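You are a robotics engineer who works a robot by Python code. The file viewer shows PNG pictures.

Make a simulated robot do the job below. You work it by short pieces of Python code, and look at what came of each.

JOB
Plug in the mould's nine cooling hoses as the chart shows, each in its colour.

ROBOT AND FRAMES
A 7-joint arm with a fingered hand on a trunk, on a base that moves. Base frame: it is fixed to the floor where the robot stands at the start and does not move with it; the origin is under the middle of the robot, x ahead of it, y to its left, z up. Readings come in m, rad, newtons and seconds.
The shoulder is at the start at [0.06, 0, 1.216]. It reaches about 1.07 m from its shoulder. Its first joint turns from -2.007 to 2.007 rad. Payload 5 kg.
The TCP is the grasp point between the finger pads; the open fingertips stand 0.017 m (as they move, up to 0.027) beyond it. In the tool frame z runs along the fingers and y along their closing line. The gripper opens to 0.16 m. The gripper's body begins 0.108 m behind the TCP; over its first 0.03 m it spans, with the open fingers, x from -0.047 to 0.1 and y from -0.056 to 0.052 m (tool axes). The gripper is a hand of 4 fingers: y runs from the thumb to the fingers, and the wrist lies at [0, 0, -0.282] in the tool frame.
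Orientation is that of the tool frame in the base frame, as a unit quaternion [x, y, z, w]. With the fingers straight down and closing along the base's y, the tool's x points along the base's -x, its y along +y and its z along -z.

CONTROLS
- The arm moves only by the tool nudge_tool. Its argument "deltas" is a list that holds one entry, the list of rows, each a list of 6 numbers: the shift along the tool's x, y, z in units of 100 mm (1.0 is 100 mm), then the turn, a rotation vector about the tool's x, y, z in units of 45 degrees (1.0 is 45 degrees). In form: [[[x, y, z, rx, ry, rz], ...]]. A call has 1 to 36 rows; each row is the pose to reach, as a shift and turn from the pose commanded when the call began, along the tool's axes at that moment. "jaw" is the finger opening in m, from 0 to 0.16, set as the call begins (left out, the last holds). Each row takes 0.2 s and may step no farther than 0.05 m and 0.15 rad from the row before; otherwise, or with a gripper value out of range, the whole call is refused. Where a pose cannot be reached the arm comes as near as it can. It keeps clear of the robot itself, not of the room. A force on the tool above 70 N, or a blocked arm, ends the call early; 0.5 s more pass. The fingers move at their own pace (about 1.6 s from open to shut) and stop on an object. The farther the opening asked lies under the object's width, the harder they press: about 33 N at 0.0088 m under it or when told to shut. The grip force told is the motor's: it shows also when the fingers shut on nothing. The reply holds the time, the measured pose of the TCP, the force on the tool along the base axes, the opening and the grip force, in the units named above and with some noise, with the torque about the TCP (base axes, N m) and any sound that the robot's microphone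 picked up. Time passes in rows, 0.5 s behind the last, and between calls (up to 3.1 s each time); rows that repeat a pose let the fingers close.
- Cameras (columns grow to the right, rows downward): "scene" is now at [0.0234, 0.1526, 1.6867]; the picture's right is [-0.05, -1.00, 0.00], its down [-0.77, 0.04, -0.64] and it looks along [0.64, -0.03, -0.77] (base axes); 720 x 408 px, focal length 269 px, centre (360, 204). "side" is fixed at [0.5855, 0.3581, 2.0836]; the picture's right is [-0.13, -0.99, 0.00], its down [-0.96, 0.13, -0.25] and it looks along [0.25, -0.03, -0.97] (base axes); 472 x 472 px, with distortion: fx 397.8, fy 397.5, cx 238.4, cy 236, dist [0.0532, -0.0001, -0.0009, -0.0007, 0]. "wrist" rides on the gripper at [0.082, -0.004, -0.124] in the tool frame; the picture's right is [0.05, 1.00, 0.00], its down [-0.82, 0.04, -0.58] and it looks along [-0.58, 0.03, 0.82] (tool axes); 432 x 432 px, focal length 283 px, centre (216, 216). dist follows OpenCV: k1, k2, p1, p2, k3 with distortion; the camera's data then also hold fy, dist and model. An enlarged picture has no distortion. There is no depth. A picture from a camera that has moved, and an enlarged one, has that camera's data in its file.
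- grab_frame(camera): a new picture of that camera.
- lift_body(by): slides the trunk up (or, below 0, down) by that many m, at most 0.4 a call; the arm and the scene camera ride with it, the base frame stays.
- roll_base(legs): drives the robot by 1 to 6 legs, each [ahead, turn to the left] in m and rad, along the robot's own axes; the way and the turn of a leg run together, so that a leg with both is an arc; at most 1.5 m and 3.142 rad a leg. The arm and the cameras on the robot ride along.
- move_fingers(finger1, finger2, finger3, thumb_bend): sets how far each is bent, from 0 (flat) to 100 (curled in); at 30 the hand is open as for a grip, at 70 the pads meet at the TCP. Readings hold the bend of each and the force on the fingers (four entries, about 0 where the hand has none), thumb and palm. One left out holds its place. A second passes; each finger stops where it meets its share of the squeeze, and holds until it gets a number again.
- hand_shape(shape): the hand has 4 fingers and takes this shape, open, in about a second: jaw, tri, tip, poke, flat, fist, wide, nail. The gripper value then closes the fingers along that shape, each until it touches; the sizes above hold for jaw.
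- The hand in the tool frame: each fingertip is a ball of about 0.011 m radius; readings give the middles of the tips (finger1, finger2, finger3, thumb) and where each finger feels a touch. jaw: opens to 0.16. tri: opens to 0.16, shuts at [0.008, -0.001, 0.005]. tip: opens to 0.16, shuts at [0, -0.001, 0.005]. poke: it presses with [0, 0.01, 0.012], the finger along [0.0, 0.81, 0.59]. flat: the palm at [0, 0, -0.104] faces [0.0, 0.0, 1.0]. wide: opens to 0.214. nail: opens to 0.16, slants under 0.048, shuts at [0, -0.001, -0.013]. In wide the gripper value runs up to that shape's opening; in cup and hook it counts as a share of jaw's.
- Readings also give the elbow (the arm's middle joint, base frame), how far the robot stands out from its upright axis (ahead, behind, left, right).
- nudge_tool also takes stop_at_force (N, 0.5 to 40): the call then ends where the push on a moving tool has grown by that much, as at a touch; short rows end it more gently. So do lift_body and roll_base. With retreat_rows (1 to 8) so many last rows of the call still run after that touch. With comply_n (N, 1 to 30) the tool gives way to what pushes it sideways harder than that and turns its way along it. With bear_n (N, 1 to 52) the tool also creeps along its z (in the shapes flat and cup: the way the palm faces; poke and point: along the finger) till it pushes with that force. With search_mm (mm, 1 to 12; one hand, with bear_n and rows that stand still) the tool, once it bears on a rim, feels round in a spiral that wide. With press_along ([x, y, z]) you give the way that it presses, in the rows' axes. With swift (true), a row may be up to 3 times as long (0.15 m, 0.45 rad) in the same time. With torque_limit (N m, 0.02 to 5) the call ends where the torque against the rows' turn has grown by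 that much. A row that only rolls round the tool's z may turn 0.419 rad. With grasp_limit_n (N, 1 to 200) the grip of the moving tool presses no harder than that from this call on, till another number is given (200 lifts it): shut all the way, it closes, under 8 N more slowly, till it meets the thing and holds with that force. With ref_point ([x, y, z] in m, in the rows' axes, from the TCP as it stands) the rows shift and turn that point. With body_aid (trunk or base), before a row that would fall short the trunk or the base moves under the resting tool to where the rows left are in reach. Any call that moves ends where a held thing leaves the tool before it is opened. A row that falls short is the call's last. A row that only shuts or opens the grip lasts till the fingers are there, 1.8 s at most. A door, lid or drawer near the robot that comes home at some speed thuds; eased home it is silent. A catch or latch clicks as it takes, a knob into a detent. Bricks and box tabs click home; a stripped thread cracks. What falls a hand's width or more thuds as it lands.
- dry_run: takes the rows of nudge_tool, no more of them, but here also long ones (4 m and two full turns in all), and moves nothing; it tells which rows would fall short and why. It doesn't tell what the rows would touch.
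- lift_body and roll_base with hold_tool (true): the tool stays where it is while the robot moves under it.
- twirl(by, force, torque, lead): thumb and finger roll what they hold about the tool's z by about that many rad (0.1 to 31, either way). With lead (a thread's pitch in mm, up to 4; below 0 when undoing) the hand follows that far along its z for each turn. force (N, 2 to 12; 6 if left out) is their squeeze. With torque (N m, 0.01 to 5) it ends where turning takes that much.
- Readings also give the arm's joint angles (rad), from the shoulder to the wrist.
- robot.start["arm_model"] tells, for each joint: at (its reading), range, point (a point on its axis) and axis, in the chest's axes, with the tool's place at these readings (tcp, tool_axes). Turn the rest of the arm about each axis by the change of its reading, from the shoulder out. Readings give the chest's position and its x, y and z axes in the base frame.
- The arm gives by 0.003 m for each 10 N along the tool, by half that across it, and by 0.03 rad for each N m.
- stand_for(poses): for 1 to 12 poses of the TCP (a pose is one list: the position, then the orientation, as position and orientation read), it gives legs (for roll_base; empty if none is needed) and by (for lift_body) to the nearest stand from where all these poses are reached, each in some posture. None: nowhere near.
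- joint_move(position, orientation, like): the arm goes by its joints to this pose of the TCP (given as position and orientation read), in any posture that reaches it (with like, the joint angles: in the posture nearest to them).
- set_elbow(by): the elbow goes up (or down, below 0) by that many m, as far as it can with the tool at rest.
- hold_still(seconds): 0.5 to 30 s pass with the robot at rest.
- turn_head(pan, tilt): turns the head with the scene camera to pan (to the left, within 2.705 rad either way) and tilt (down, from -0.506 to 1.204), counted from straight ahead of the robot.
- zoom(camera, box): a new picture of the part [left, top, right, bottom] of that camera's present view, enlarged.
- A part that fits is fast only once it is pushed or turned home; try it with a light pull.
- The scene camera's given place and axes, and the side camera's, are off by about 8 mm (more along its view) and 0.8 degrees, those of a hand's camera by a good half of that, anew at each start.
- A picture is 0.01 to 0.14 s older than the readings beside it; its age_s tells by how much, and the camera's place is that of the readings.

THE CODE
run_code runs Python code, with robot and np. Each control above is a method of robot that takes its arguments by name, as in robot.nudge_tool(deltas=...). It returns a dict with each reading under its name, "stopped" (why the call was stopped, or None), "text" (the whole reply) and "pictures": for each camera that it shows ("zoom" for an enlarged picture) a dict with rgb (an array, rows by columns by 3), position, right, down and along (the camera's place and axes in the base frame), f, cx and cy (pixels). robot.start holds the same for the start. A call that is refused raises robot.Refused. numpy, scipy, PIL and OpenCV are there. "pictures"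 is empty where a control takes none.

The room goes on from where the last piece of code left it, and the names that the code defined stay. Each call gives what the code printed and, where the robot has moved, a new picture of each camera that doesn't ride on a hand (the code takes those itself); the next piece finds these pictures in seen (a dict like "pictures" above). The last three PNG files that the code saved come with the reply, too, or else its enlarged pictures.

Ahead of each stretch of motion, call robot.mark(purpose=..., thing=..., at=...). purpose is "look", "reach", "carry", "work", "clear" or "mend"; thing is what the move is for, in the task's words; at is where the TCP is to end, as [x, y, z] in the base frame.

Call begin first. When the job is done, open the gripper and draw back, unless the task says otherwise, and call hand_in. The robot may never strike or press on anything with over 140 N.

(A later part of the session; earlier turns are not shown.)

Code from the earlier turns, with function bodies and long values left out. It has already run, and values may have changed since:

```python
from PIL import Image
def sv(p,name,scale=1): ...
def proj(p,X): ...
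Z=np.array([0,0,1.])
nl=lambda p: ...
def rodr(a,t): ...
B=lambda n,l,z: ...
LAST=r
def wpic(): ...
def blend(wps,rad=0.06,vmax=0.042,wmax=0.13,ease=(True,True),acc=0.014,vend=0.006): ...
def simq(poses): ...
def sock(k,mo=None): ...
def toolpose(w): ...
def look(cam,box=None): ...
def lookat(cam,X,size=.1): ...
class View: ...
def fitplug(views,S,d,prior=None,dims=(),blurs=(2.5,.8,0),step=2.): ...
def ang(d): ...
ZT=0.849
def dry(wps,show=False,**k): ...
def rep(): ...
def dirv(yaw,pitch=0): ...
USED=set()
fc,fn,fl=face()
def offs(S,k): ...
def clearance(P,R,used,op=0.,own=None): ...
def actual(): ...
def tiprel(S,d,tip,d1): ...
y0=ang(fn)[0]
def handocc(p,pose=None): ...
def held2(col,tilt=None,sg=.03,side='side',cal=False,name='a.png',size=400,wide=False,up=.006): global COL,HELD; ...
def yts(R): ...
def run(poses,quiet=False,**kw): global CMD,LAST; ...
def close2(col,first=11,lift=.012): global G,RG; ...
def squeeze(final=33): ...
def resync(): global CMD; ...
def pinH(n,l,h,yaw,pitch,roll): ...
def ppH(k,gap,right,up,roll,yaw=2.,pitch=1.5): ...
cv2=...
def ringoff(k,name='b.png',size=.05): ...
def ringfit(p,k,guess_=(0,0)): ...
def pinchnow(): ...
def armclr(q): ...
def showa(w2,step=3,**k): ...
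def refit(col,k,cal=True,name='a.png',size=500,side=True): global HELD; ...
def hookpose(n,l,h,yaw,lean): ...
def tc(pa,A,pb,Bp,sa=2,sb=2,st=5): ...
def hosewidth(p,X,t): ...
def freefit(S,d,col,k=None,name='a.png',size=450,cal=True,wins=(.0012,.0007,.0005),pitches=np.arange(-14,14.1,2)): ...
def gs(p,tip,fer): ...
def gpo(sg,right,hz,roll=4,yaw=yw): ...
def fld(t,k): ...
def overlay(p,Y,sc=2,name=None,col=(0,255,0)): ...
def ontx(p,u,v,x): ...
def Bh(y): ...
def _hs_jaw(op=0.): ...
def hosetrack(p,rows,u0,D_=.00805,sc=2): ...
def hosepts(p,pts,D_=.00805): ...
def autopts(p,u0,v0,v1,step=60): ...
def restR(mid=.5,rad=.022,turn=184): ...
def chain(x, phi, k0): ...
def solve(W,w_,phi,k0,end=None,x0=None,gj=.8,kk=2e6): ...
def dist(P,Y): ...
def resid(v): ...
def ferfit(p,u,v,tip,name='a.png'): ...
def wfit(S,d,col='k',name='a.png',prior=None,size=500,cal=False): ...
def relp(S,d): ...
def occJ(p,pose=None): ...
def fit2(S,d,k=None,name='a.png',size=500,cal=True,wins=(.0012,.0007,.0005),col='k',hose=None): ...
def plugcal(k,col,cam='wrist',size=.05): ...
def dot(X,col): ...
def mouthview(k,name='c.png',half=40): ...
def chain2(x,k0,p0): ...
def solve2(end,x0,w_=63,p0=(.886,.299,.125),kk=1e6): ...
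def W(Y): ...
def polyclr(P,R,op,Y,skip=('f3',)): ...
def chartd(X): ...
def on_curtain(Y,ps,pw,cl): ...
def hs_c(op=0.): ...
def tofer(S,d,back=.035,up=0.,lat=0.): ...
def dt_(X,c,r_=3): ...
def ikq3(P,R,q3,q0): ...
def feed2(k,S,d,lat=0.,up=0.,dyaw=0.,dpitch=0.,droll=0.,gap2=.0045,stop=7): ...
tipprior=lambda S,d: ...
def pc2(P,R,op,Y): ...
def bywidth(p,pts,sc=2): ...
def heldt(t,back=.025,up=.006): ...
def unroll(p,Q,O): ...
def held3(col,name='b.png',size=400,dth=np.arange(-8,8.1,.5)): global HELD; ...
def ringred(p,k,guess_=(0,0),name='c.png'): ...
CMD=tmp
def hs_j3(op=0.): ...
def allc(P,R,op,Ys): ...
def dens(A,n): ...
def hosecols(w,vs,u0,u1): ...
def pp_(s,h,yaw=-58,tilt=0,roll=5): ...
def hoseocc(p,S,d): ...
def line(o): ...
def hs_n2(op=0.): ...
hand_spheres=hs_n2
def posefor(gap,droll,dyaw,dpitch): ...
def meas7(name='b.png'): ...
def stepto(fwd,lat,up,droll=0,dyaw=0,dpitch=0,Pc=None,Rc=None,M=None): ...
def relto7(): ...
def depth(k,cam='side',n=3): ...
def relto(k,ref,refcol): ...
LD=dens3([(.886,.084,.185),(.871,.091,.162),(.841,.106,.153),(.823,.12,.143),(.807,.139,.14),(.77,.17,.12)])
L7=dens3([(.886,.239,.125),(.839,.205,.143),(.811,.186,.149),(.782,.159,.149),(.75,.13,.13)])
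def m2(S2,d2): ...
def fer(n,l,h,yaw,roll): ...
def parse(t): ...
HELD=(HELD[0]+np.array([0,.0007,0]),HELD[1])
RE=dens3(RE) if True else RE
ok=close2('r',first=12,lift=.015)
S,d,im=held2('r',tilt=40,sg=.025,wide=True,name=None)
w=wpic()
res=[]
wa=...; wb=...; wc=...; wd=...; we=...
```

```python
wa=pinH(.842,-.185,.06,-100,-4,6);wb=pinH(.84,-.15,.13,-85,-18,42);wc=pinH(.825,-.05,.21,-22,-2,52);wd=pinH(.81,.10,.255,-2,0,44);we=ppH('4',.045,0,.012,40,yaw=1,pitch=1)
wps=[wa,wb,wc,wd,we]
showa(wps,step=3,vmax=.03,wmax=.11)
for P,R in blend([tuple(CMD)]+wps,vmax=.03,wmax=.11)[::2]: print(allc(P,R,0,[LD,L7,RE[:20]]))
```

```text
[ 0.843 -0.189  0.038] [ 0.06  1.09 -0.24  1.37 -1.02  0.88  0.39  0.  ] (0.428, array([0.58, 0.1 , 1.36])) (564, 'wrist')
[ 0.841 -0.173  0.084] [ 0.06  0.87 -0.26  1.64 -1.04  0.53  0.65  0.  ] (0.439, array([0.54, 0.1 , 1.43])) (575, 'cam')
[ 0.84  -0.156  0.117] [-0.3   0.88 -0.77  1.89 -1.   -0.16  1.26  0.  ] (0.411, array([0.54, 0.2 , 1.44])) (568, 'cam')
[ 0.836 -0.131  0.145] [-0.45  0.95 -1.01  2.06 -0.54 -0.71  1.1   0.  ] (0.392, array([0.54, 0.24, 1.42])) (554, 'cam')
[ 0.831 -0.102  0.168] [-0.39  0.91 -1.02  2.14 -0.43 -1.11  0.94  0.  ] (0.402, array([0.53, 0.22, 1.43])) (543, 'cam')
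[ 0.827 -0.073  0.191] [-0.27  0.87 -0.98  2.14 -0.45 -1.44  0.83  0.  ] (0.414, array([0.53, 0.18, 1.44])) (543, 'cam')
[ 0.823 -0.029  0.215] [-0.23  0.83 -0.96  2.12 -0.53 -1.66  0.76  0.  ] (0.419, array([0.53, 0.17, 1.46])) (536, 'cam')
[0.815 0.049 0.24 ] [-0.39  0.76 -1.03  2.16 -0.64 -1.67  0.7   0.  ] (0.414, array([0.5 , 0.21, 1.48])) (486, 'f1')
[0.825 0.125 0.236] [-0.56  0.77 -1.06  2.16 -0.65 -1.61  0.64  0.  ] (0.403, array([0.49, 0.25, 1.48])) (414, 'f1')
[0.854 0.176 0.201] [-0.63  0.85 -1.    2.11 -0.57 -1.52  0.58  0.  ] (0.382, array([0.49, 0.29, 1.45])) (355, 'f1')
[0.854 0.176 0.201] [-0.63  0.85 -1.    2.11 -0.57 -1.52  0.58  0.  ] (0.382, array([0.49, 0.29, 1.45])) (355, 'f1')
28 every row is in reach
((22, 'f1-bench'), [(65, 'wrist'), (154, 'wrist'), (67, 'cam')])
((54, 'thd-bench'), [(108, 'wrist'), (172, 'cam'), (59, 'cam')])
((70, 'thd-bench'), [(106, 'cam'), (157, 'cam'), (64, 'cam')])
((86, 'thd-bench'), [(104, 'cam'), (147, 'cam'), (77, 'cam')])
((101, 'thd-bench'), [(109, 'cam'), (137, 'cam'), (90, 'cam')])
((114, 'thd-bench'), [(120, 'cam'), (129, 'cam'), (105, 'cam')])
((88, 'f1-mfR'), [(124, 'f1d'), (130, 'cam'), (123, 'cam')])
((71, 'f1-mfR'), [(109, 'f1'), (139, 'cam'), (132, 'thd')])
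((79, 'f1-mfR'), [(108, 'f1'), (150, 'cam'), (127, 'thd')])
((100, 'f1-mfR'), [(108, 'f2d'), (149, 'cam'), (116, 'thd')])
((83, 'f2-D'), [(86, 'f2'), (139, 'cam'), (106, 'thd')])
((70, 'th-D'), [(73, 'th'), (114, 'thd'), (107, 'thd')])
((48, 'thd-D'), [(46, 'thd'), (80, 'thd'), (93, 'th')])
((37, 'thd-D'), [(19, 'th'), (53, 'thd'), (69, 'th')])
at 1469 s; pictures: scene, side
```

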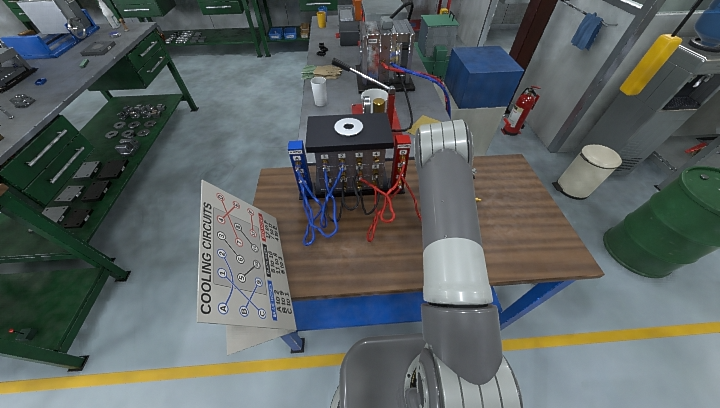

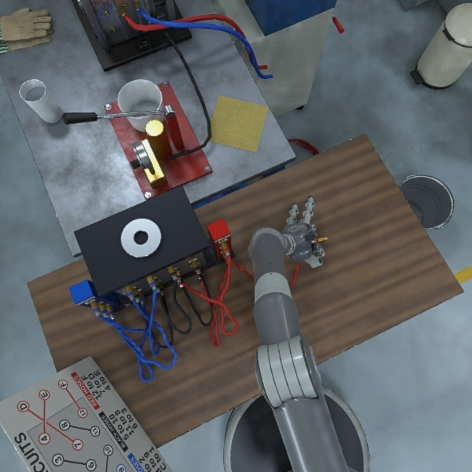

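```python
robot.mark(purpose='carry',thing='red hose 4-E, second plug to port 4',at=ppH('4',0,0,0,40,yaw=1,pitch=1)[0].tolist())
r=run(dry(wps,vmax=.03,wmax=.11));rep()
S,d,im=held3('r',name='b.png',dth=np.arange(-14,14.1,.5))
w=wpic();pz=lookat('side',B(.80,.12,ZT+.12),.3)
Image.fromarray(np.hstack([cv2.resize(w['rgb'],(800,800)),cv2.resize(pz['rgb'],(800,800))])).save('a.png')
```

```text
t 1475.5 nl [0.8632 0.1832 1.0426] err [ 0.6272 -0.2104 -1.7384] F [-0.6 -0.6 -0.3] T [-0.01  0.03 -0.01] gap 0.1277 grip 28.3 q [-0.63  0.86 -1.    2.1  -0.56 -1.52  0.58]  
 pinch z 1.0489 ff [0.0, 27.7, 0.0, 0.0, 28.4, 0.0] touch [None, [-0.0007, 0.0051, -0.0035], None, [-0.0015, -0.0121, -0.0049]] tips [[29.4, 119.5, -9.6], [0.5, 13.0, -11.1], [-30.4, 122.2, -12.7], [0.1, -19.7, -13.5]]
plug [0.8779 0.1793 1.0444] (0.1, 1.5) (27.9, 0.5, -0.4, -0.5, 'alt', 22.3) (29.0, 0.2, -0.1, 0.2) | back 23.8 up 5.4, y -2.4, tilt 42.0 yaw -2.6
at 1476 s; pictures: scene, side, b.png, a.png
```

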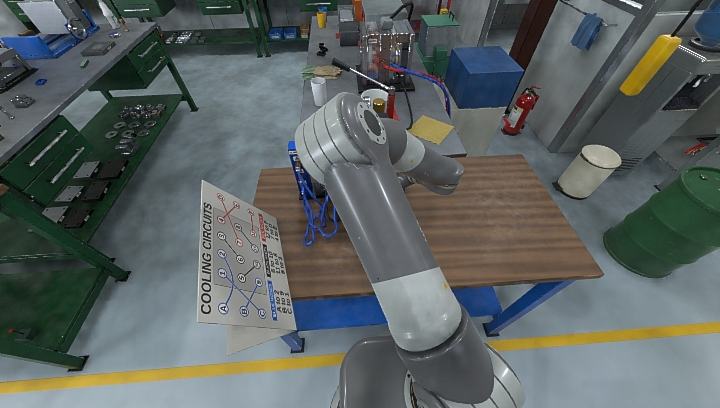

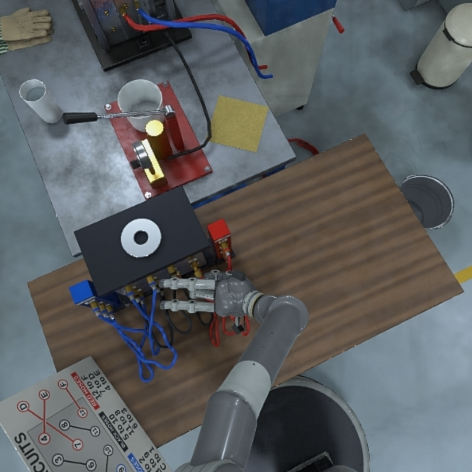

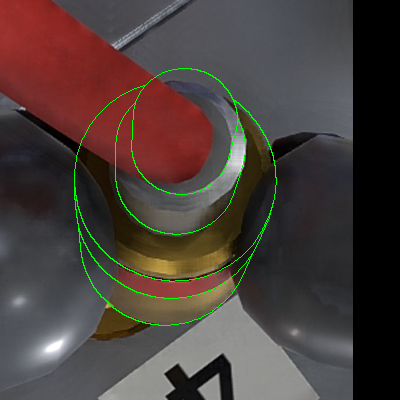

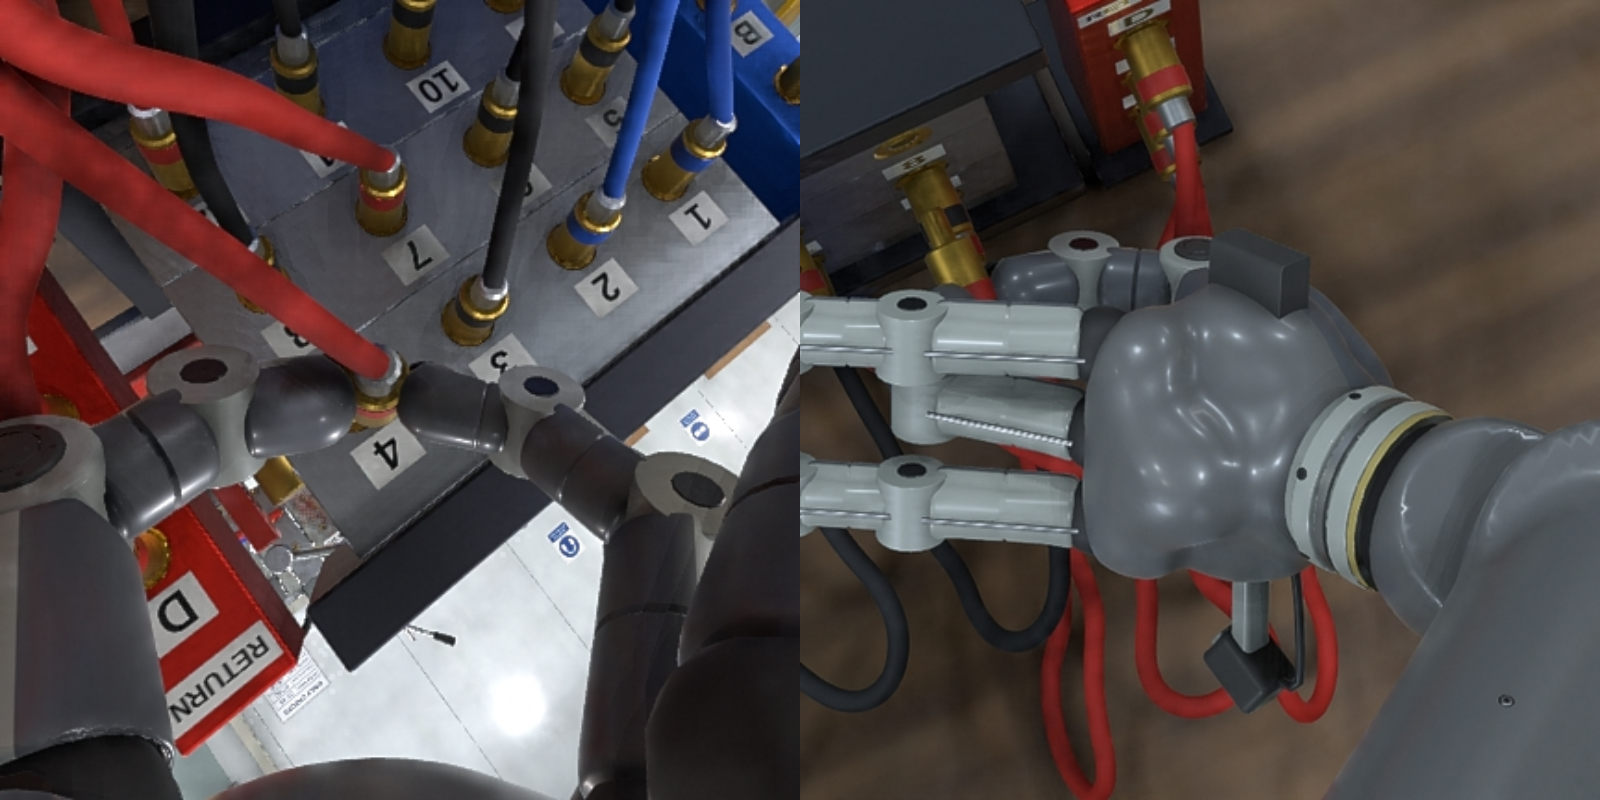

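```python
shs=[];ims=[]
for k,c_ in (('3','k'),('2','b'),('7','r')):
    sh,im=plugcal(k,c_);shs.append(sh);ims.append(im)
Pa,Ra=actual();S,d=Pa+Ra@HELD[0],Ra@HELD[1]
p=lookat('side',S-d*.005,.06);v=View(p,'r',S,d,occ=handocc(p,(Pa,Ra)),marg=.012);S0_,d0_=S.copy(),d.copy()
Ss,ds,D_,f_=fitplug([v],S,d,prior=lambda S,d:((S[2]-S0_[2])/.0003)**2+((d[2]-d0_[2])/.005)**2,blurs=(1.,.4))
print('wrist',nl(S),ang(d),'side',nl(Ss),ang(ds),f_, nl(sock('4')))
Image.fromarray(np.hstack(ims+[cv2.resize(v.show(Ss,ds,size=400),(400,400))])).save('a.png')
```

```text
wrist 3 [-1.  1.] [-24.9  -0.9   1.1] (-0.2, 0.9)
wrist 2 [-1.  -0.5] [-24.9  -1.1   0. ] (1.0, 0.0)
wrist 7 [-3.  2.] [-25.   -2.4   1.6] (-0.3, -0.5)
wrist [0.8781 0.1792 1.0443] (0.1, 1.5) side [0.8794 0.18   1.0442] (1.5, 1.6) 167.4300562809728 [0.923  0.1792 1.034 ]
at 1476 s; pictures: a.png
```

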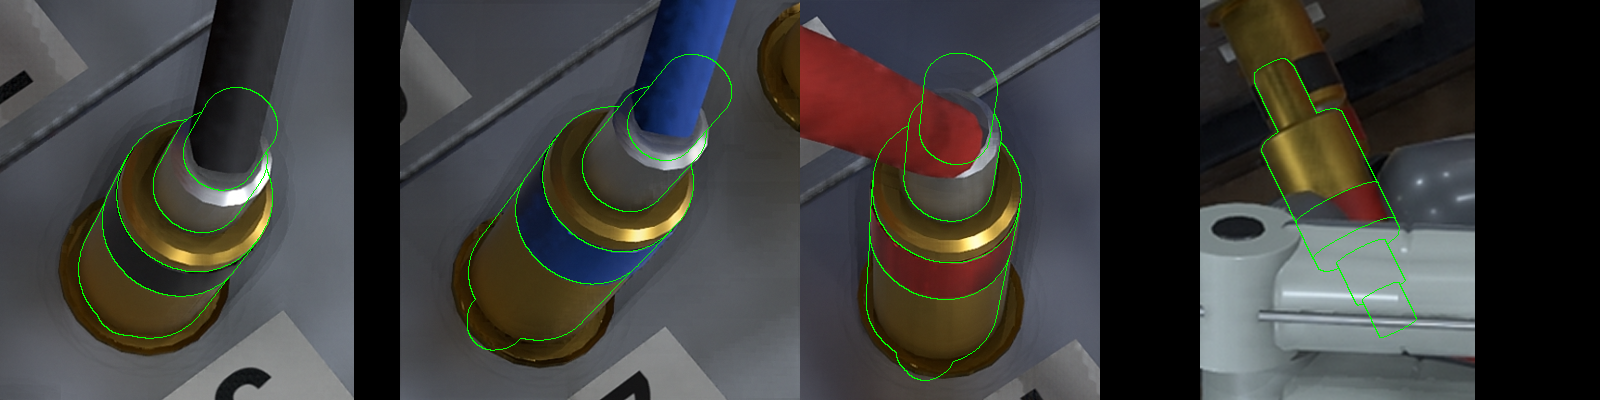

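```python
d_new=rodr(Z,np.radians(1.0))@d;S_new=S-d*.024+d_new*.024
HELD=(Ra.T@(S_new-Pa),Ra.T@d_new);S,d=S_new,d_new
tgt=sock('4')-fl*.0008+Z*.0008
Pm,Rm_=tiprel(S,d,tgt-fn*.016+Z*.002,dirv(y0+.5,.5))
P1,R1=tiprel(S,d,tgt-fn*.004,dirv(y0+.5,.5))
r=run(dry([(Pm,Rm_),(P1,R1)],vmax=.009,rad=.008));rep()
S,d,im=held3('r',name='b.png')
print('tip',offs(S+d*.014,'4'))
sh,im3=plugcal('3','k')
pr=lookat('wrist',sock('4'),.05)
imr=np.array(Image.fromarray(pr['rgb']).resize((864,864),Image.LANCZOS))
for t in np.linspace(0,2*np.pi,60):
    for rr,cc,X0 in ((.0115,(0,255,0),sock('4')+sh),(.005,(0,255,0),sock('4')+sh)):
        u=np.array(proj(pr,X0+rr*np.cos(t)*fl+rr*np.sin(t)*Z)).ravel();cv2.circle(imr,(int(u[0]*2+1),int(u[1]*2+1)),1,cc,-1)
    u=np.array(proj(pr,S+.0089*np.cos(t)*fl+.0089*np.sin(t)*Z)).ravel();cv2.circle(imr,(int(u[0]*2+1),int(u[1]*2+1)),1,(0,255,255),-1)
Pa,Ra=actual();p=lookat('side',S-d*.005,.06)
Image.fromarray(np.hstack([imr,cv2.resize(View(p,'r',S,d,occ=(),marg=.014).show(S,d,size=864),(864,864))])).save('a.png')
```

```text
t 1476.9 nl [0.8862 0.1839 1.0328] err [-3.3298  1.4148 -2.192 ] F [-8.6  1.8 -2.7] T [ 0.16  0.15 -0.67] gap 0.1277 grip 28.3 q [-0.61  0.9  -0.96  2.03 -0.57 -1.47  0.62]  
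 pinch z 1.0381 ff [0.1, 27.7, 0.0, 0.0, 28.7, 0.0] touch [None, [-0.0012, 0.0051, -0.0038], None, [-0.0018, -0.0127, -0.0051]] tips [[29.4, 119.5, -9.6], [0.5, 13.0, -11.1], [-30.4, 122.2, -12.7], [0.1, -19.7, -13.5]]
plug [0.9019 0.1799 1.0333] (-1.0, 0.8) (27.4, 0.5, 0.0, 0.0, 'alt', 22.0) (27.7, 0.2, 0.0, -0.0) | back 23.8 up 5.4, y -2.4, tilt 41.9 yaw -1.8
tip [-7.1  0.4 -0.5]
wrist 3 [-1.   1.5] [-24.6  -0.6   1.3] (-0.3, -0.0)
at 1477 s; pictures: scene, side, b.png, a.png
```

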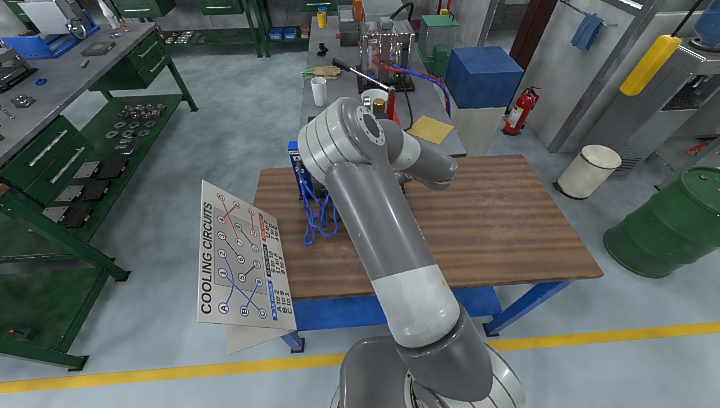

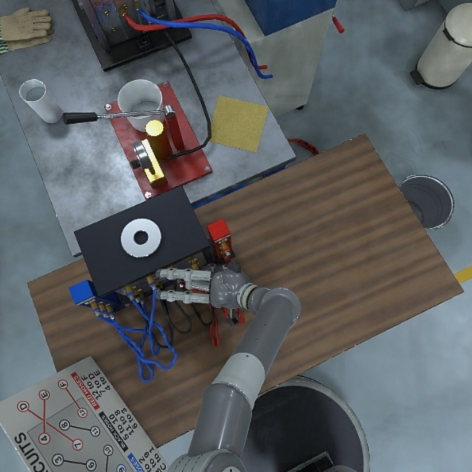

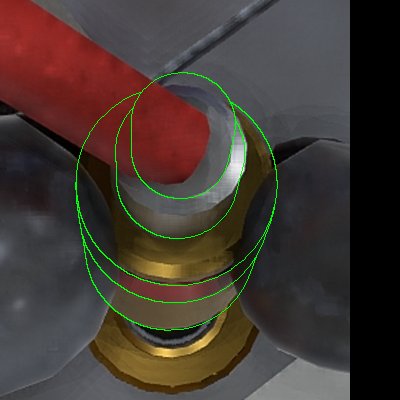

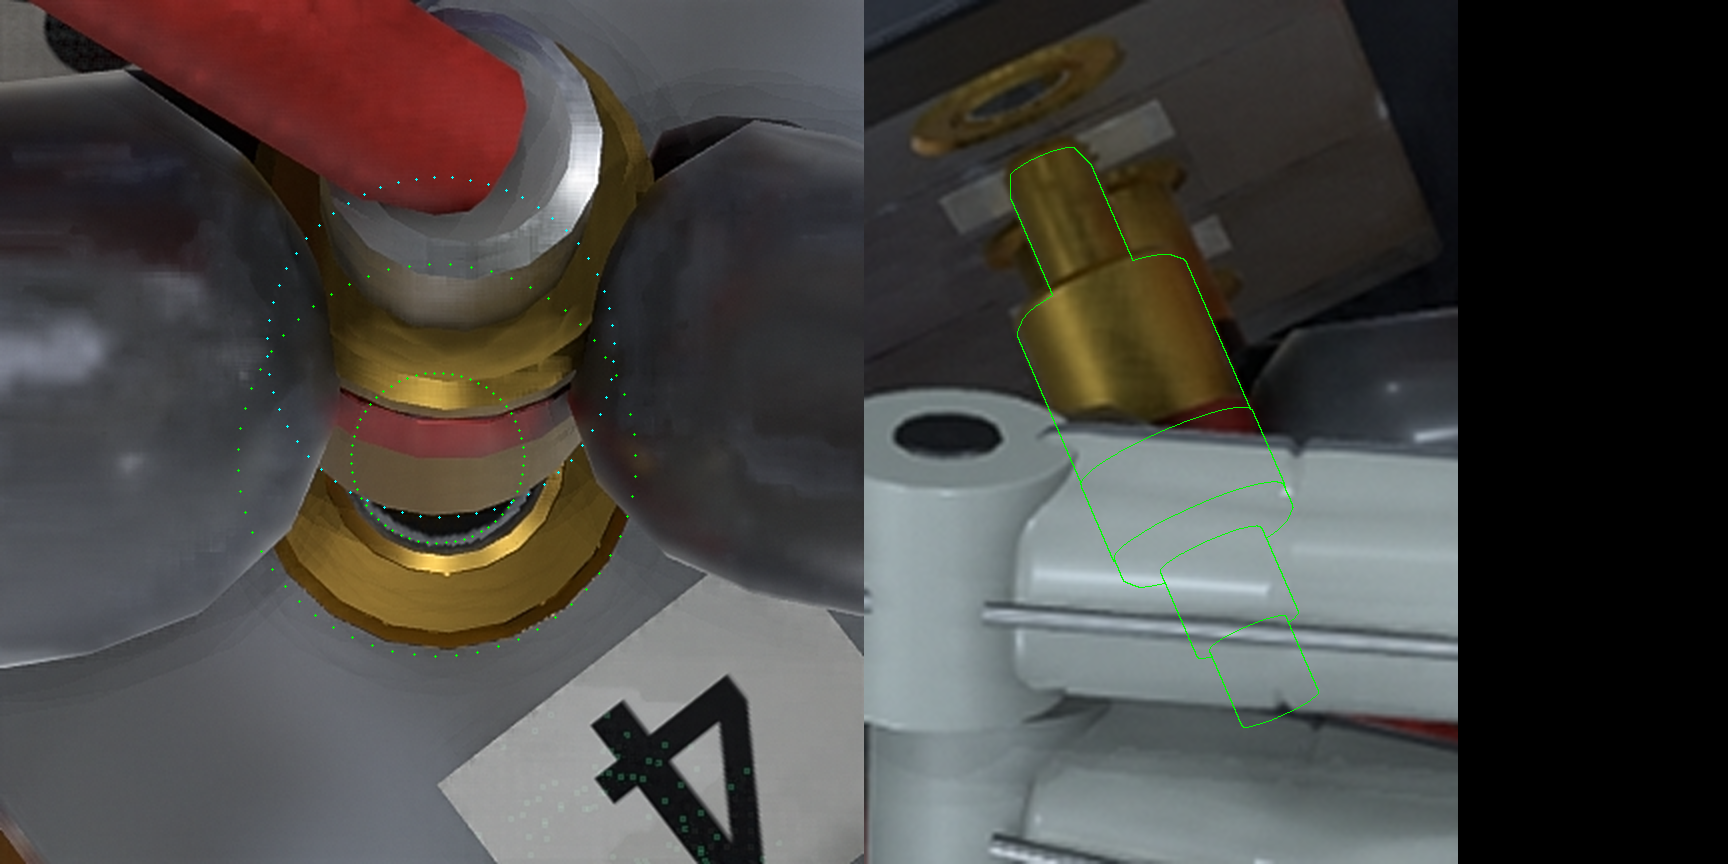

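```python
w=wpic();pz=lookat('side',B(.86,.10,ZT+.16),.16);pb=lookat('scene',B(.86,.10,ZT+.16),.2)
Image.fromarray(np.hstack([cv2.resize(w['rgb'],(800,800)),cv2.resize(overlay(pz,LD,sc=2),(800,800))])).save('a.png')
Pa,Ra=actual();print(pc2(Pa,Ra,0,LD),[(round(float(x[0])*1e3,1),str(x[1])) for x in clearance(Pa,Ra,USED,0)[:4]])
print(LAST['text'][:700])
```

```text
(-2, 'th') [(21.9, 'th-D'), (23.6, 'f3-top'), (30.4, 'f2d-3'), (32.7, 'thd-face')]
time: 1476.9
position: [0.786, 0.4487, 1.0328]
orientation: [-0.022, 0.878, 0.376, 0.296]
force: [-8.7, -0.9, -2.7]
wrist_torque: [0.11, 0.19, -0.67]
finger_gap: 0.1277
grasp_force: 28.3
shape: fingers
bend: [5.0, 73.0, 2.0, 57.0]
finger forces: [0.1, 27.7, 0.0, 0.0, 28.7, 0.0]
fingertips: [[0.0294, 0.1195, -0.0096], [0.0005, 0.013, -0.0111], [-0.0304, 0.1222, -0.0127], [0.0001, -0.0197, -0.0135]]
touch: [-, [-0.0012, 0.0051, -0.0038], -, [-0.0018, -0.0127, -0.0051]]
joint angles: [-0.606, 0.899, -0.965, 2.033, -0.567, -1.47, 0.625]
elbow: [0.3921, 0.4325, 1.437]
joints allow a turn about the tool's z of: [2.793, -4.363]
trunk travel left (down, up): [-0.822, 0.168]
robot x, y, heading: [0.1
at 1477 s; pictures: a.png
```

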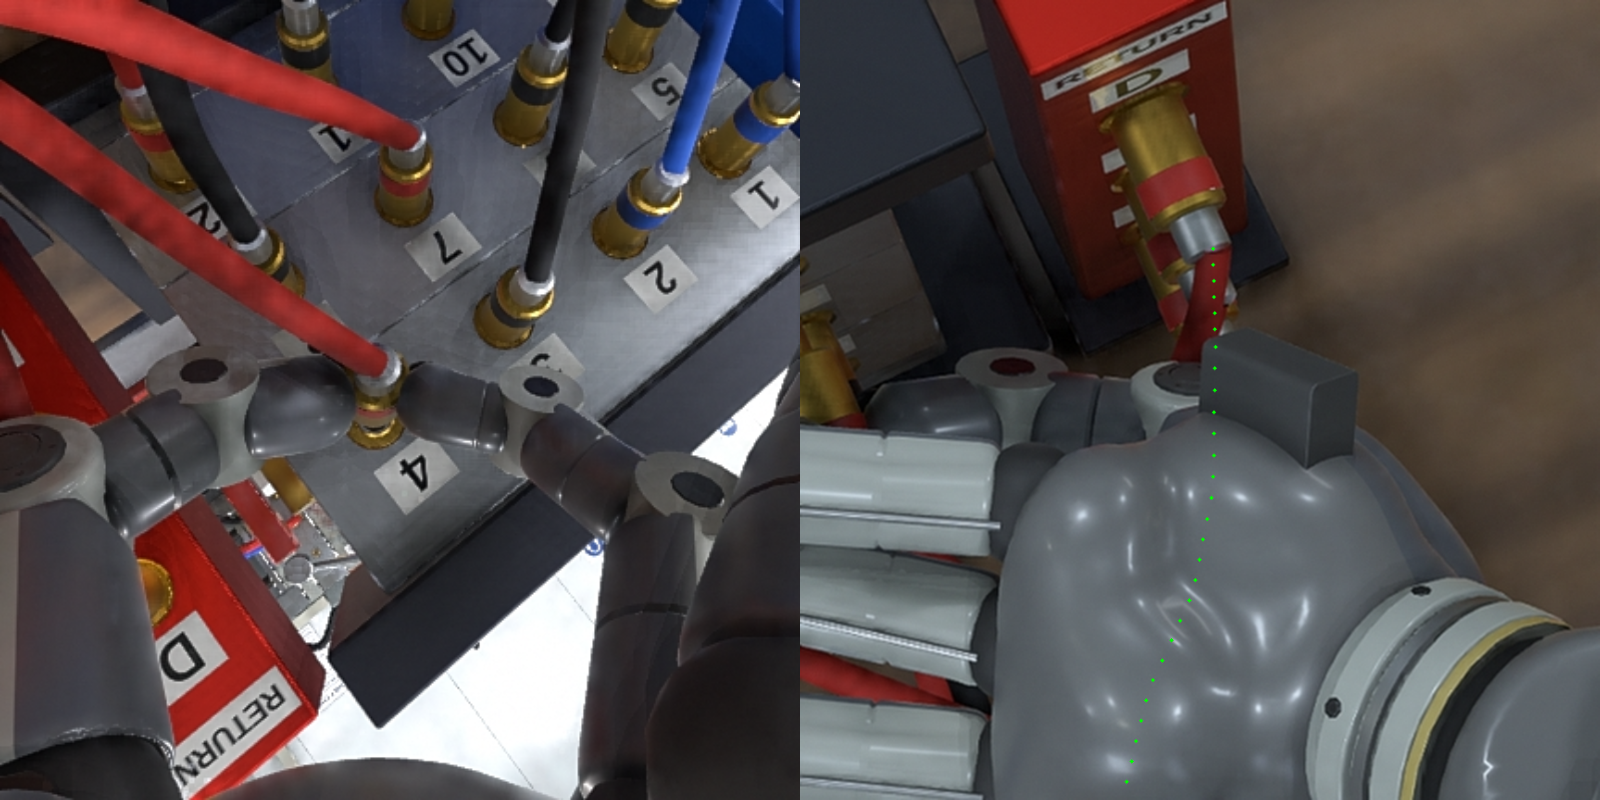

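```python
for roll in (27,30,33,36):
    for yaw in (0,-1.5):
        row=[]
        for gap in (.02,.012,.005,0):
            P,R=ppH('4',gap,0,0,roll,yaw=yaw,pitch=.5)
            c={str(x[1]):round(float(x[0])*1e3) for x in clearance(P,R,USED,0)}
            row.append((c.get('th-D'),c.get('f3-top'),pc2(P,R,0,LD)[0]))
        print(roll,yaw,row)
print(yts(Ra))
```

```text
27 0 [(18, 9, 14), (11, 2, 11), (7, -2, 8), (4, -3, 6)]
27 -1.5 [(20, 7, 14), (14, 0, 13), (9, -3, 10), (6, -3, 8)]
30 0 [(17, 12, 10), (11, 6, 9), (6, 2, 6), (4, 2, 4)]
30 -1.5 [(20, 10, 11), (13, 4, 10), (8, 2, 8), (6, 2, 6)]
33 0 [(17, 15, 7), (11, 10, 6), (6, 7, 4), (4, 7, 3)]
33 -1.5 [(20, 13, 7), (13, 9, 7), (9, 7, 6), (6, 7, 4)]
36 0 [(18, 18, 3), (12, 14, 3), (7, 12, 3), (5, 12, 1)]
36 -1.5 [(20, 17, 4), (14, 13, 4), (9, 12, 4), (7, 12, 3)]
(np.float64(-0.9), np.float64(42.7), np.float64(38.0))
at 1477 s; pictures: none, as the robot has not moved
```

```python
P0,R0=CMD[0].copy(),CMD[1].copy();M=sock('4')-fn*.004
Pb,Rb=stepto(-.008,0,0,droll=-3,Pc=P0,Rc=R0,M=M)
Pc_,Rc_=stepto(-.006,0,0,droll=-8,dyaw=-1,Pc=P0,Rc=R0,M=M)
Pd,Rd=stepto(0,0,0,droll=-8,dyaw=-1,Pc=P0,Rc=R0,M=M)
print(yts(R0),yts(Rd))
r=run([((P0+Pb)/2,R0),(Pb,Rb),(Pc_,Rc_),((Pc_+Pd)/2,Rd),(Pd,Rd)]);rep()
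def ringview(k,sh,S):
    pr=lookat('wrist',sock(k),.05)
    imr=np.array(Image.fromarray(pr['rgb']).resize((864,864),Image.LANCZOS))
    for t in np.linspace(0,2*np.pi,60):
        for rr,cc,X0 in ((.011,(0,255,0),sock(k)+sh),(.005,(0,255,0),sock(k)+sh)):
            u=np.array(proj(pr,X0+rr*np.cos(t)*fl+rr*np.sin(t)*Z)).ravel();cv2.circle(imr,(int(u[0]*2+1),int(u[1]*2+1)),1,cc,-1)
        u=np.array(proj(pr,S+.0089*np.cos(t)*fl+.0089*np.sin(t)*Z)).ravel();cv2.circle(imr,(int(u[0]*2+1),int(u[1]*2+1)),1,(0,255,255),-1)
    return imr
S,d,im=held3('r',name='b.png')
print('tip',offs(S+d*.014,'4'))
sh,im3=plugcal('3','k')
imr=ringview('4',sh,S)
Pa,Ra=actual();p=lookat('side',S-d*.005-fl*.035,.12)
Image.fromarray(np.hstack([imr,cv2.resize(p['rgb'],(864,864))])).save('a.png')
```

```text
(np.float64(0.2), np.float64(43.2), np.float64(37.6)) (np.float64(-0.8), np.float64(43.2), np.float64(29.6))
t 1478.1 nl [0.8888 0.1837 1.0329] err [-0.7967  0.6864 -1.5846] F [-3.4  0.  -0.6] T [-0.05  0.08 -0.29] gap 0.1277 grip 27.4 q [-0.73  0.92 -1.08  2.05 -0.6  -1.36  0.58]  
 pinch z 1.0398 ff [0.0, 27.7, 0.0, 0.0, 28.3, 0.1] touch [None, [-0.0011, 0.0053, -0.0037], None, [-0.0015, -0.0122, -0.005]] tips [[29.4, 119.5, -9.6], [0.5, 13.0, -11.1], [-30.4, 122.2, -12.7], [0.1, -19.7, -13.5]]
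plug [0.9042 0.18   1.0347] (-1.4, 1.2) (27.1, 1.0, 0.0, 0.0, 'alt', 20.0) (27.3, -1.0, -0.1, -0.0) | back 23.8 up 5.4, y -2.4, tilt 41.9 yaw -1.8
tip [-4.8  0.5  1. ]
wrist 3 [-0.5  1.5] [-24.8  -0.2   1.4] (-0.2, 0.1)
at 1478 s; pictures: scene, side, b.png, a.png
```

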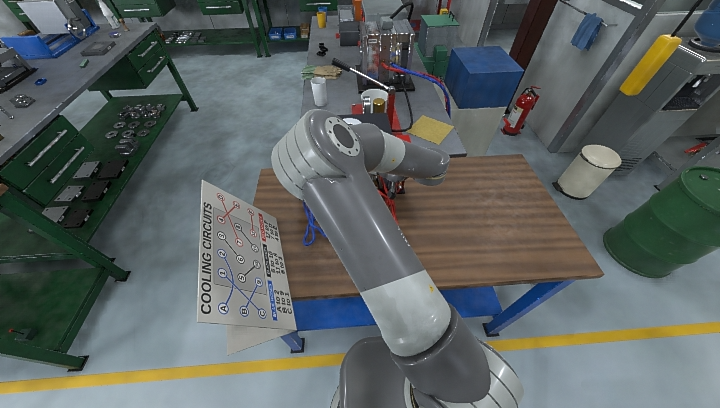

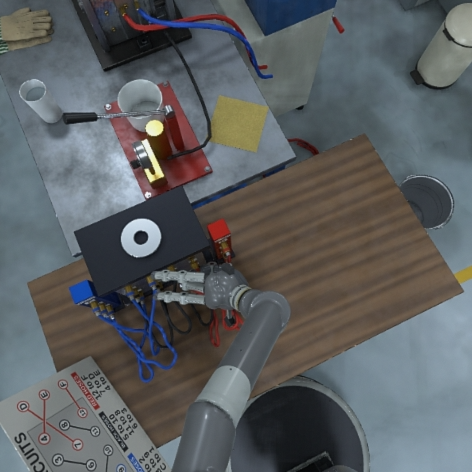

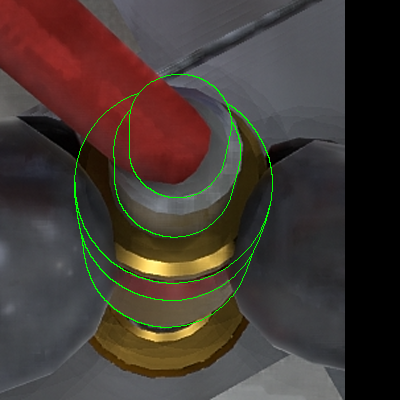

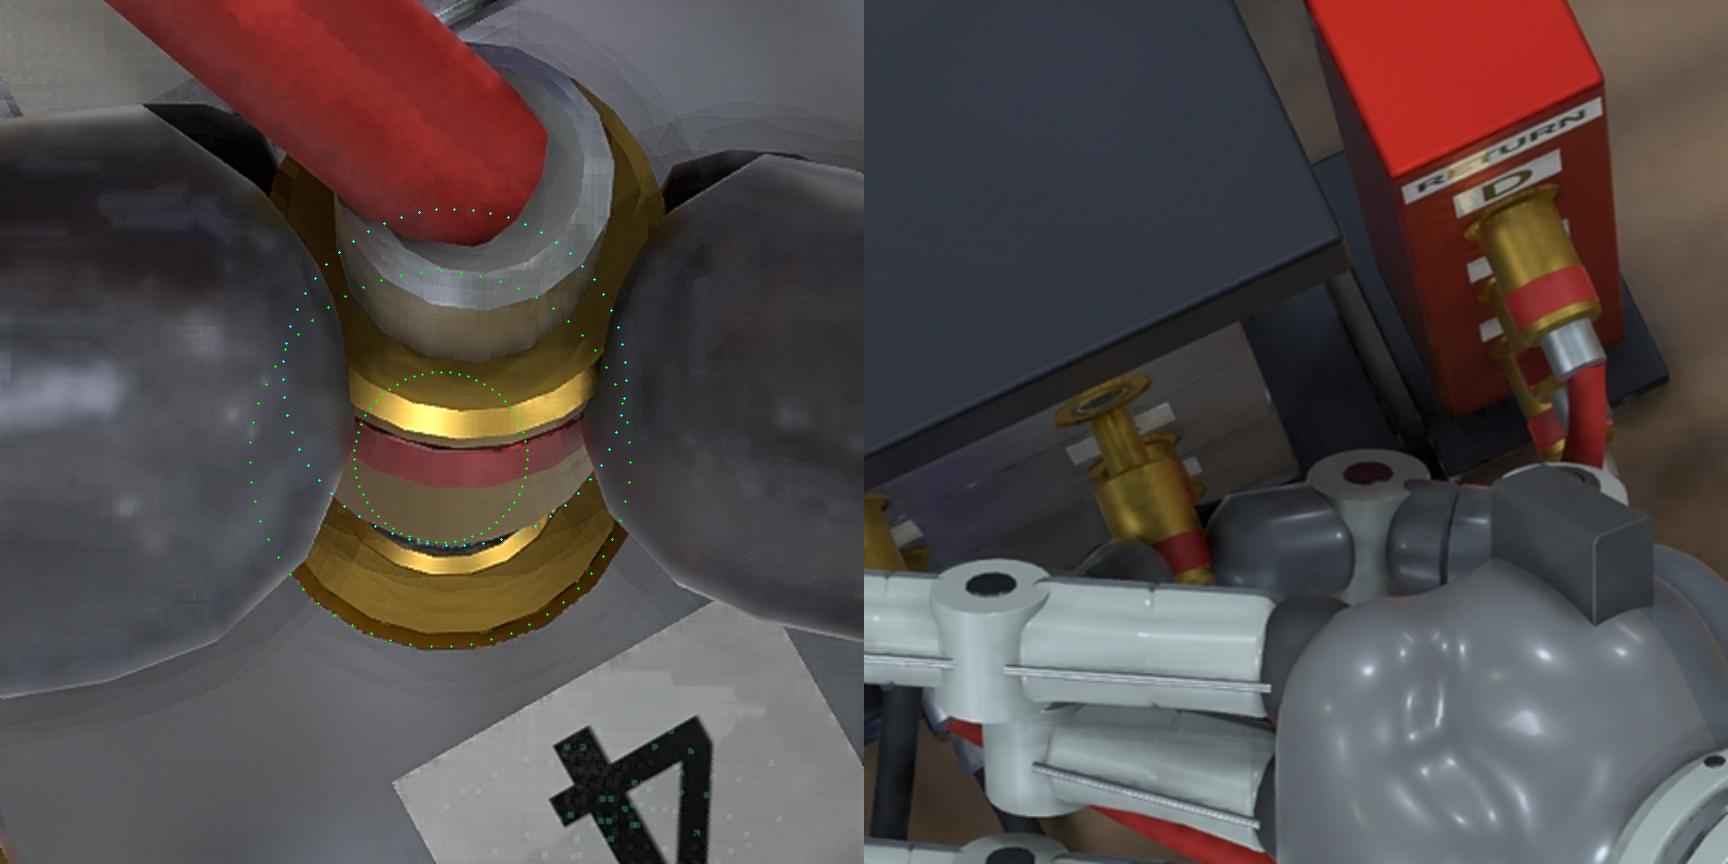

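```python
w=wpic();Pw,Rw=toolpose(w);wf=look('wrist')
pk=look('wrist',[0,200,110,310]);sv(pk,'a.png',2)
nm,H=hand_spheres(0);print(np.round(H[nm=='th'][::2]*1e3,1))
pz=lookat('side',B(.86,.10,ZT+.17),.07);sv(pz,'b.png',2)
```

```text
[[   0.   -19.   -14.    12.5]
 [   0.   -27.5  -16.9   12.9]
 [   0.   -36.   -19.8   13.3]
 [   0.   -40.3  -21.3   13.5]
 [   0.   -45.3  -28.7   14.1]
 [   0.   -50.4  -36.1   14.6]
 [   0.   -55.4  -43.5   15.2]
 [   0.   -60.5  -50.9   15.7]
 [   0.   -63.   -54.6   16. ]
 [   0.   -59.5  -63.9   16.6]
 [   0.   -55.9  -73.2   17.2]
 [   0.   -52.4  -82.5   17.8]
 [   0.   -48.8  -91.8   18.5]
 [   0.   -45.3 -101.1   19.1]
 [   0.   -41.8 -110.4   19.7]]
at 1478 s; pictures: a.png, b.png
```

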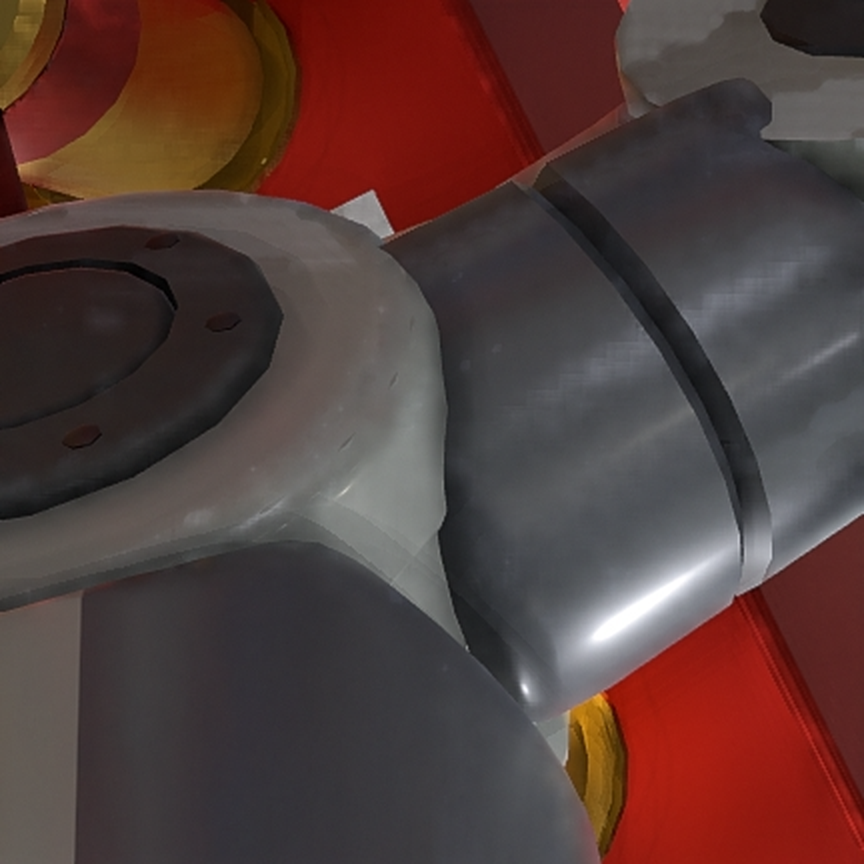

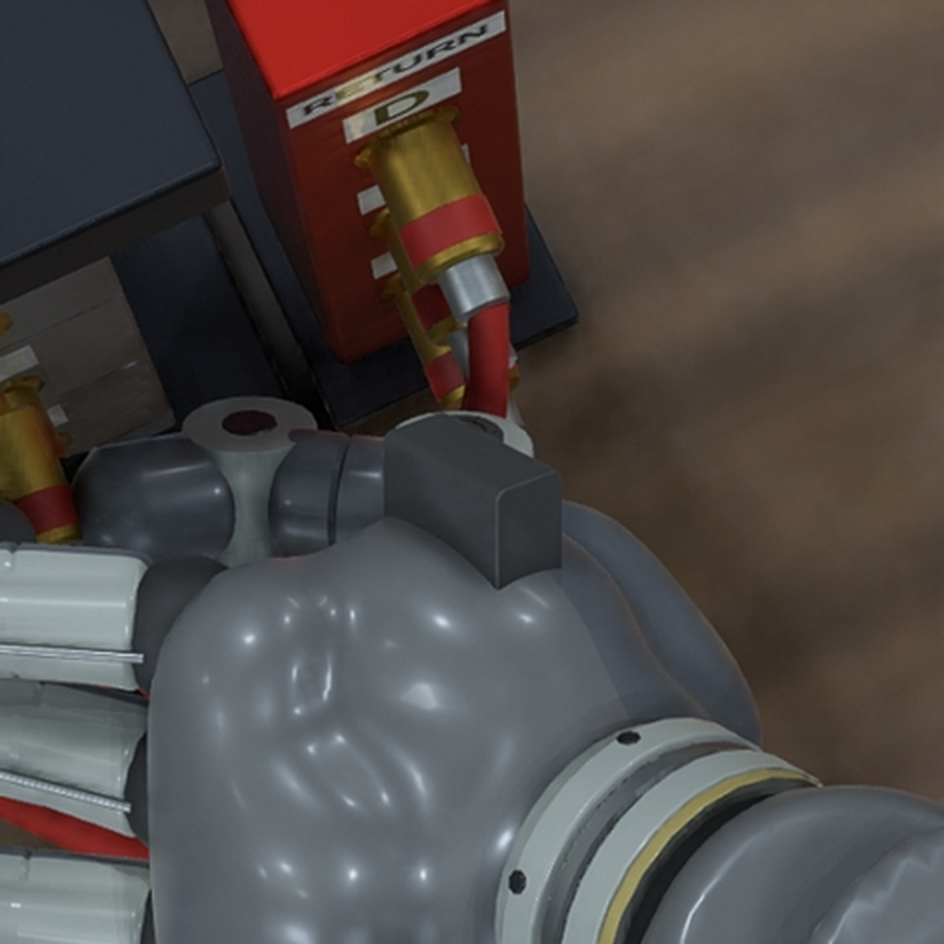

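```python
def hs_n3(op=0.):
    nm,H=hs_n2(op);ex=[(s_*.0155,-.063-op*.4+.0135*np.cos(a),-.0546+.0135*np.sin(a),.001) for s_ in (-1,1) for a in np.linspace(0,2*np.pi,24,endpoint=False)]
    return np.r_[nm,['thp']*len(ex)],np.vstack([H,ex])
hand_spheres=hs_n3
Pa,Ra=actual();nm,H=hs_n3(0);X=Pa+H[nm=='thp',:3]@Ra.T
Y=np.array([nl(x) for x in X])-[0,0,ZT]
ia=overlay(pz,Y,sc=2);ib=overlay(pk,Y,sc=2);ia2=overlay(pz,LD,sc=2,col=(0,255,255));ia=np.where(ia2!=overlay(pz,[],sc=2),ia2,ia)
Image.fromarray(np.hstack([cv2.resize(ia,(800,800)),cv2.resize(ib,(800,800))])).save('a.png')
print('now',pc2(Pa,Ra,0,LD))
def cl4(gap,roll,yaw,pitch):
    P,R=ppH('4',gap,0,0,roll,yaw=yaw,pitch=pitch);c=clearance(P,R,USED,0)
    g=lambda suf:round(min(float(x[0]) for x in c if x[1].endswith(suf))*1e3)
    return g('-D'),g('-top'),min(g('-3'),g('-2')),pc2(P,R,0,LD)[0]
for roll in (10,16,22,27,32,50,58):
    for yaw,pitch in ((0,0),(3,0),(3,3),(0,3)):
        print(roll,yaw,pitch,[cl4(g,roll,yaw,pitch) for g in (.018,.005,0)])
```

```text
now (5, 'thp')
10 0 0 [(26, 5, 11, 29), (20, -8, 7, 23), (18, -10, 2, 21)]
10 3 0 [(22, 12, 13, 26), (17, -1, 9, 19), (16, -6, 8, 18)]
10 3 3 [(21, 14, 12, 25), (15, 1, 9, 18), (14, -4, 7, 16)]
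10 0 3 [(25, 8, 10, 28), (18, -5, 6, 22), (17, -9, 2, 19)]
16 0 0 [(21, 5, 15, 23), (14, -8, 11, 17), (12, -10, 10, 15)]
16 3 0 [(17, 11, 17, 20), (10, -2, 13, 13), (9, -7, 12, 12)]
16 3 3 [(17, 15, 16, 19), (9, 2, 13, 12), (8, -3, 11, 10)]
16 0 3 [(20, 9, 14, 21), (13, -4, 11, 16), (11, -9, 9, 14)]
22 0 0 [(14, 5, 19, 16), (9, -8, 16, 12), (7, -10, 13, 10)]
22 3 0 [(11, 11, 21, 14), (5, -2, 17, 8), (4, -7, 15, 6)]
22 3 3 [(10, 15, 20, 12), (5, 2, 17, 7), (3, -3, 15, 5)]
22 0 3 [(14, 9, 18, 13), (9, -4, 15, 11), (6, -9, 13, 9)]
27 0 0 [(11, 7, 22, 11), (5, -3, 18, 7), (4, -3, 17, 6)]
27 3 0 [(6, 12, 24, 9), (3, 0, 20, 5), (1, -2, 19, 3)]
27 3 3 [(6, 16, 23, 7), (2, 4, 20, 3), (0, 0, 18, 2)]
27 0 3 [(11, 11, 21, 8), (4, -1, 18, 6), (3, -3, 16, 5)]
32 0 0 [(10, 12, 25, 5), (1, 6, 21, 3), (0, 5, 20, 2)]
32 3 0 [(6, 16, 27, 4), (-1, 7, 23, 0), (-1, 6, 22, 0)]
32 3 3 [(6, 19, 26, 1), (-1, 9, 23, 0), (-1, 7, 21, -1)]
32 0 3 [(10, 15, 24, 2), (1, 7, 21, 2), (-1, 5, 19, 1)]
50 0 0 [(24, 25, 37, -7), (14, 13, 34, -5), (10, 9, 33, -4)]
50 3 0 [(19, 26, 38, -9), (9, 14, 35, -6), (5, 10, 34, -6)]
50 3 3 [(20, 28, 38, -10), (10, 16, 35, -8), (6, 12, 34, -7)]
50 0 3 [(24, 27, 37, -9), (14, 16, 33, -7), (10, 12, 32, -6)]
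58 0 0 [(29, 24, 40, -11), (18, 12, 38, -10), (14, 8, 38, -9)]
58 3 0 [(24, 25, 41, -13), (14, 13, 39, -11), (9, 8, 39, -11)]
58 3 3 [(25, 27, 41, -15), (14, 15, 39, -13), (10, 11, 38, -13)]
58 0 3 [(29, 26, 40, -13), (19, 14, 37, -11), (15, 10, 37, -11)]
at 1478 s; pictures: a.png
```

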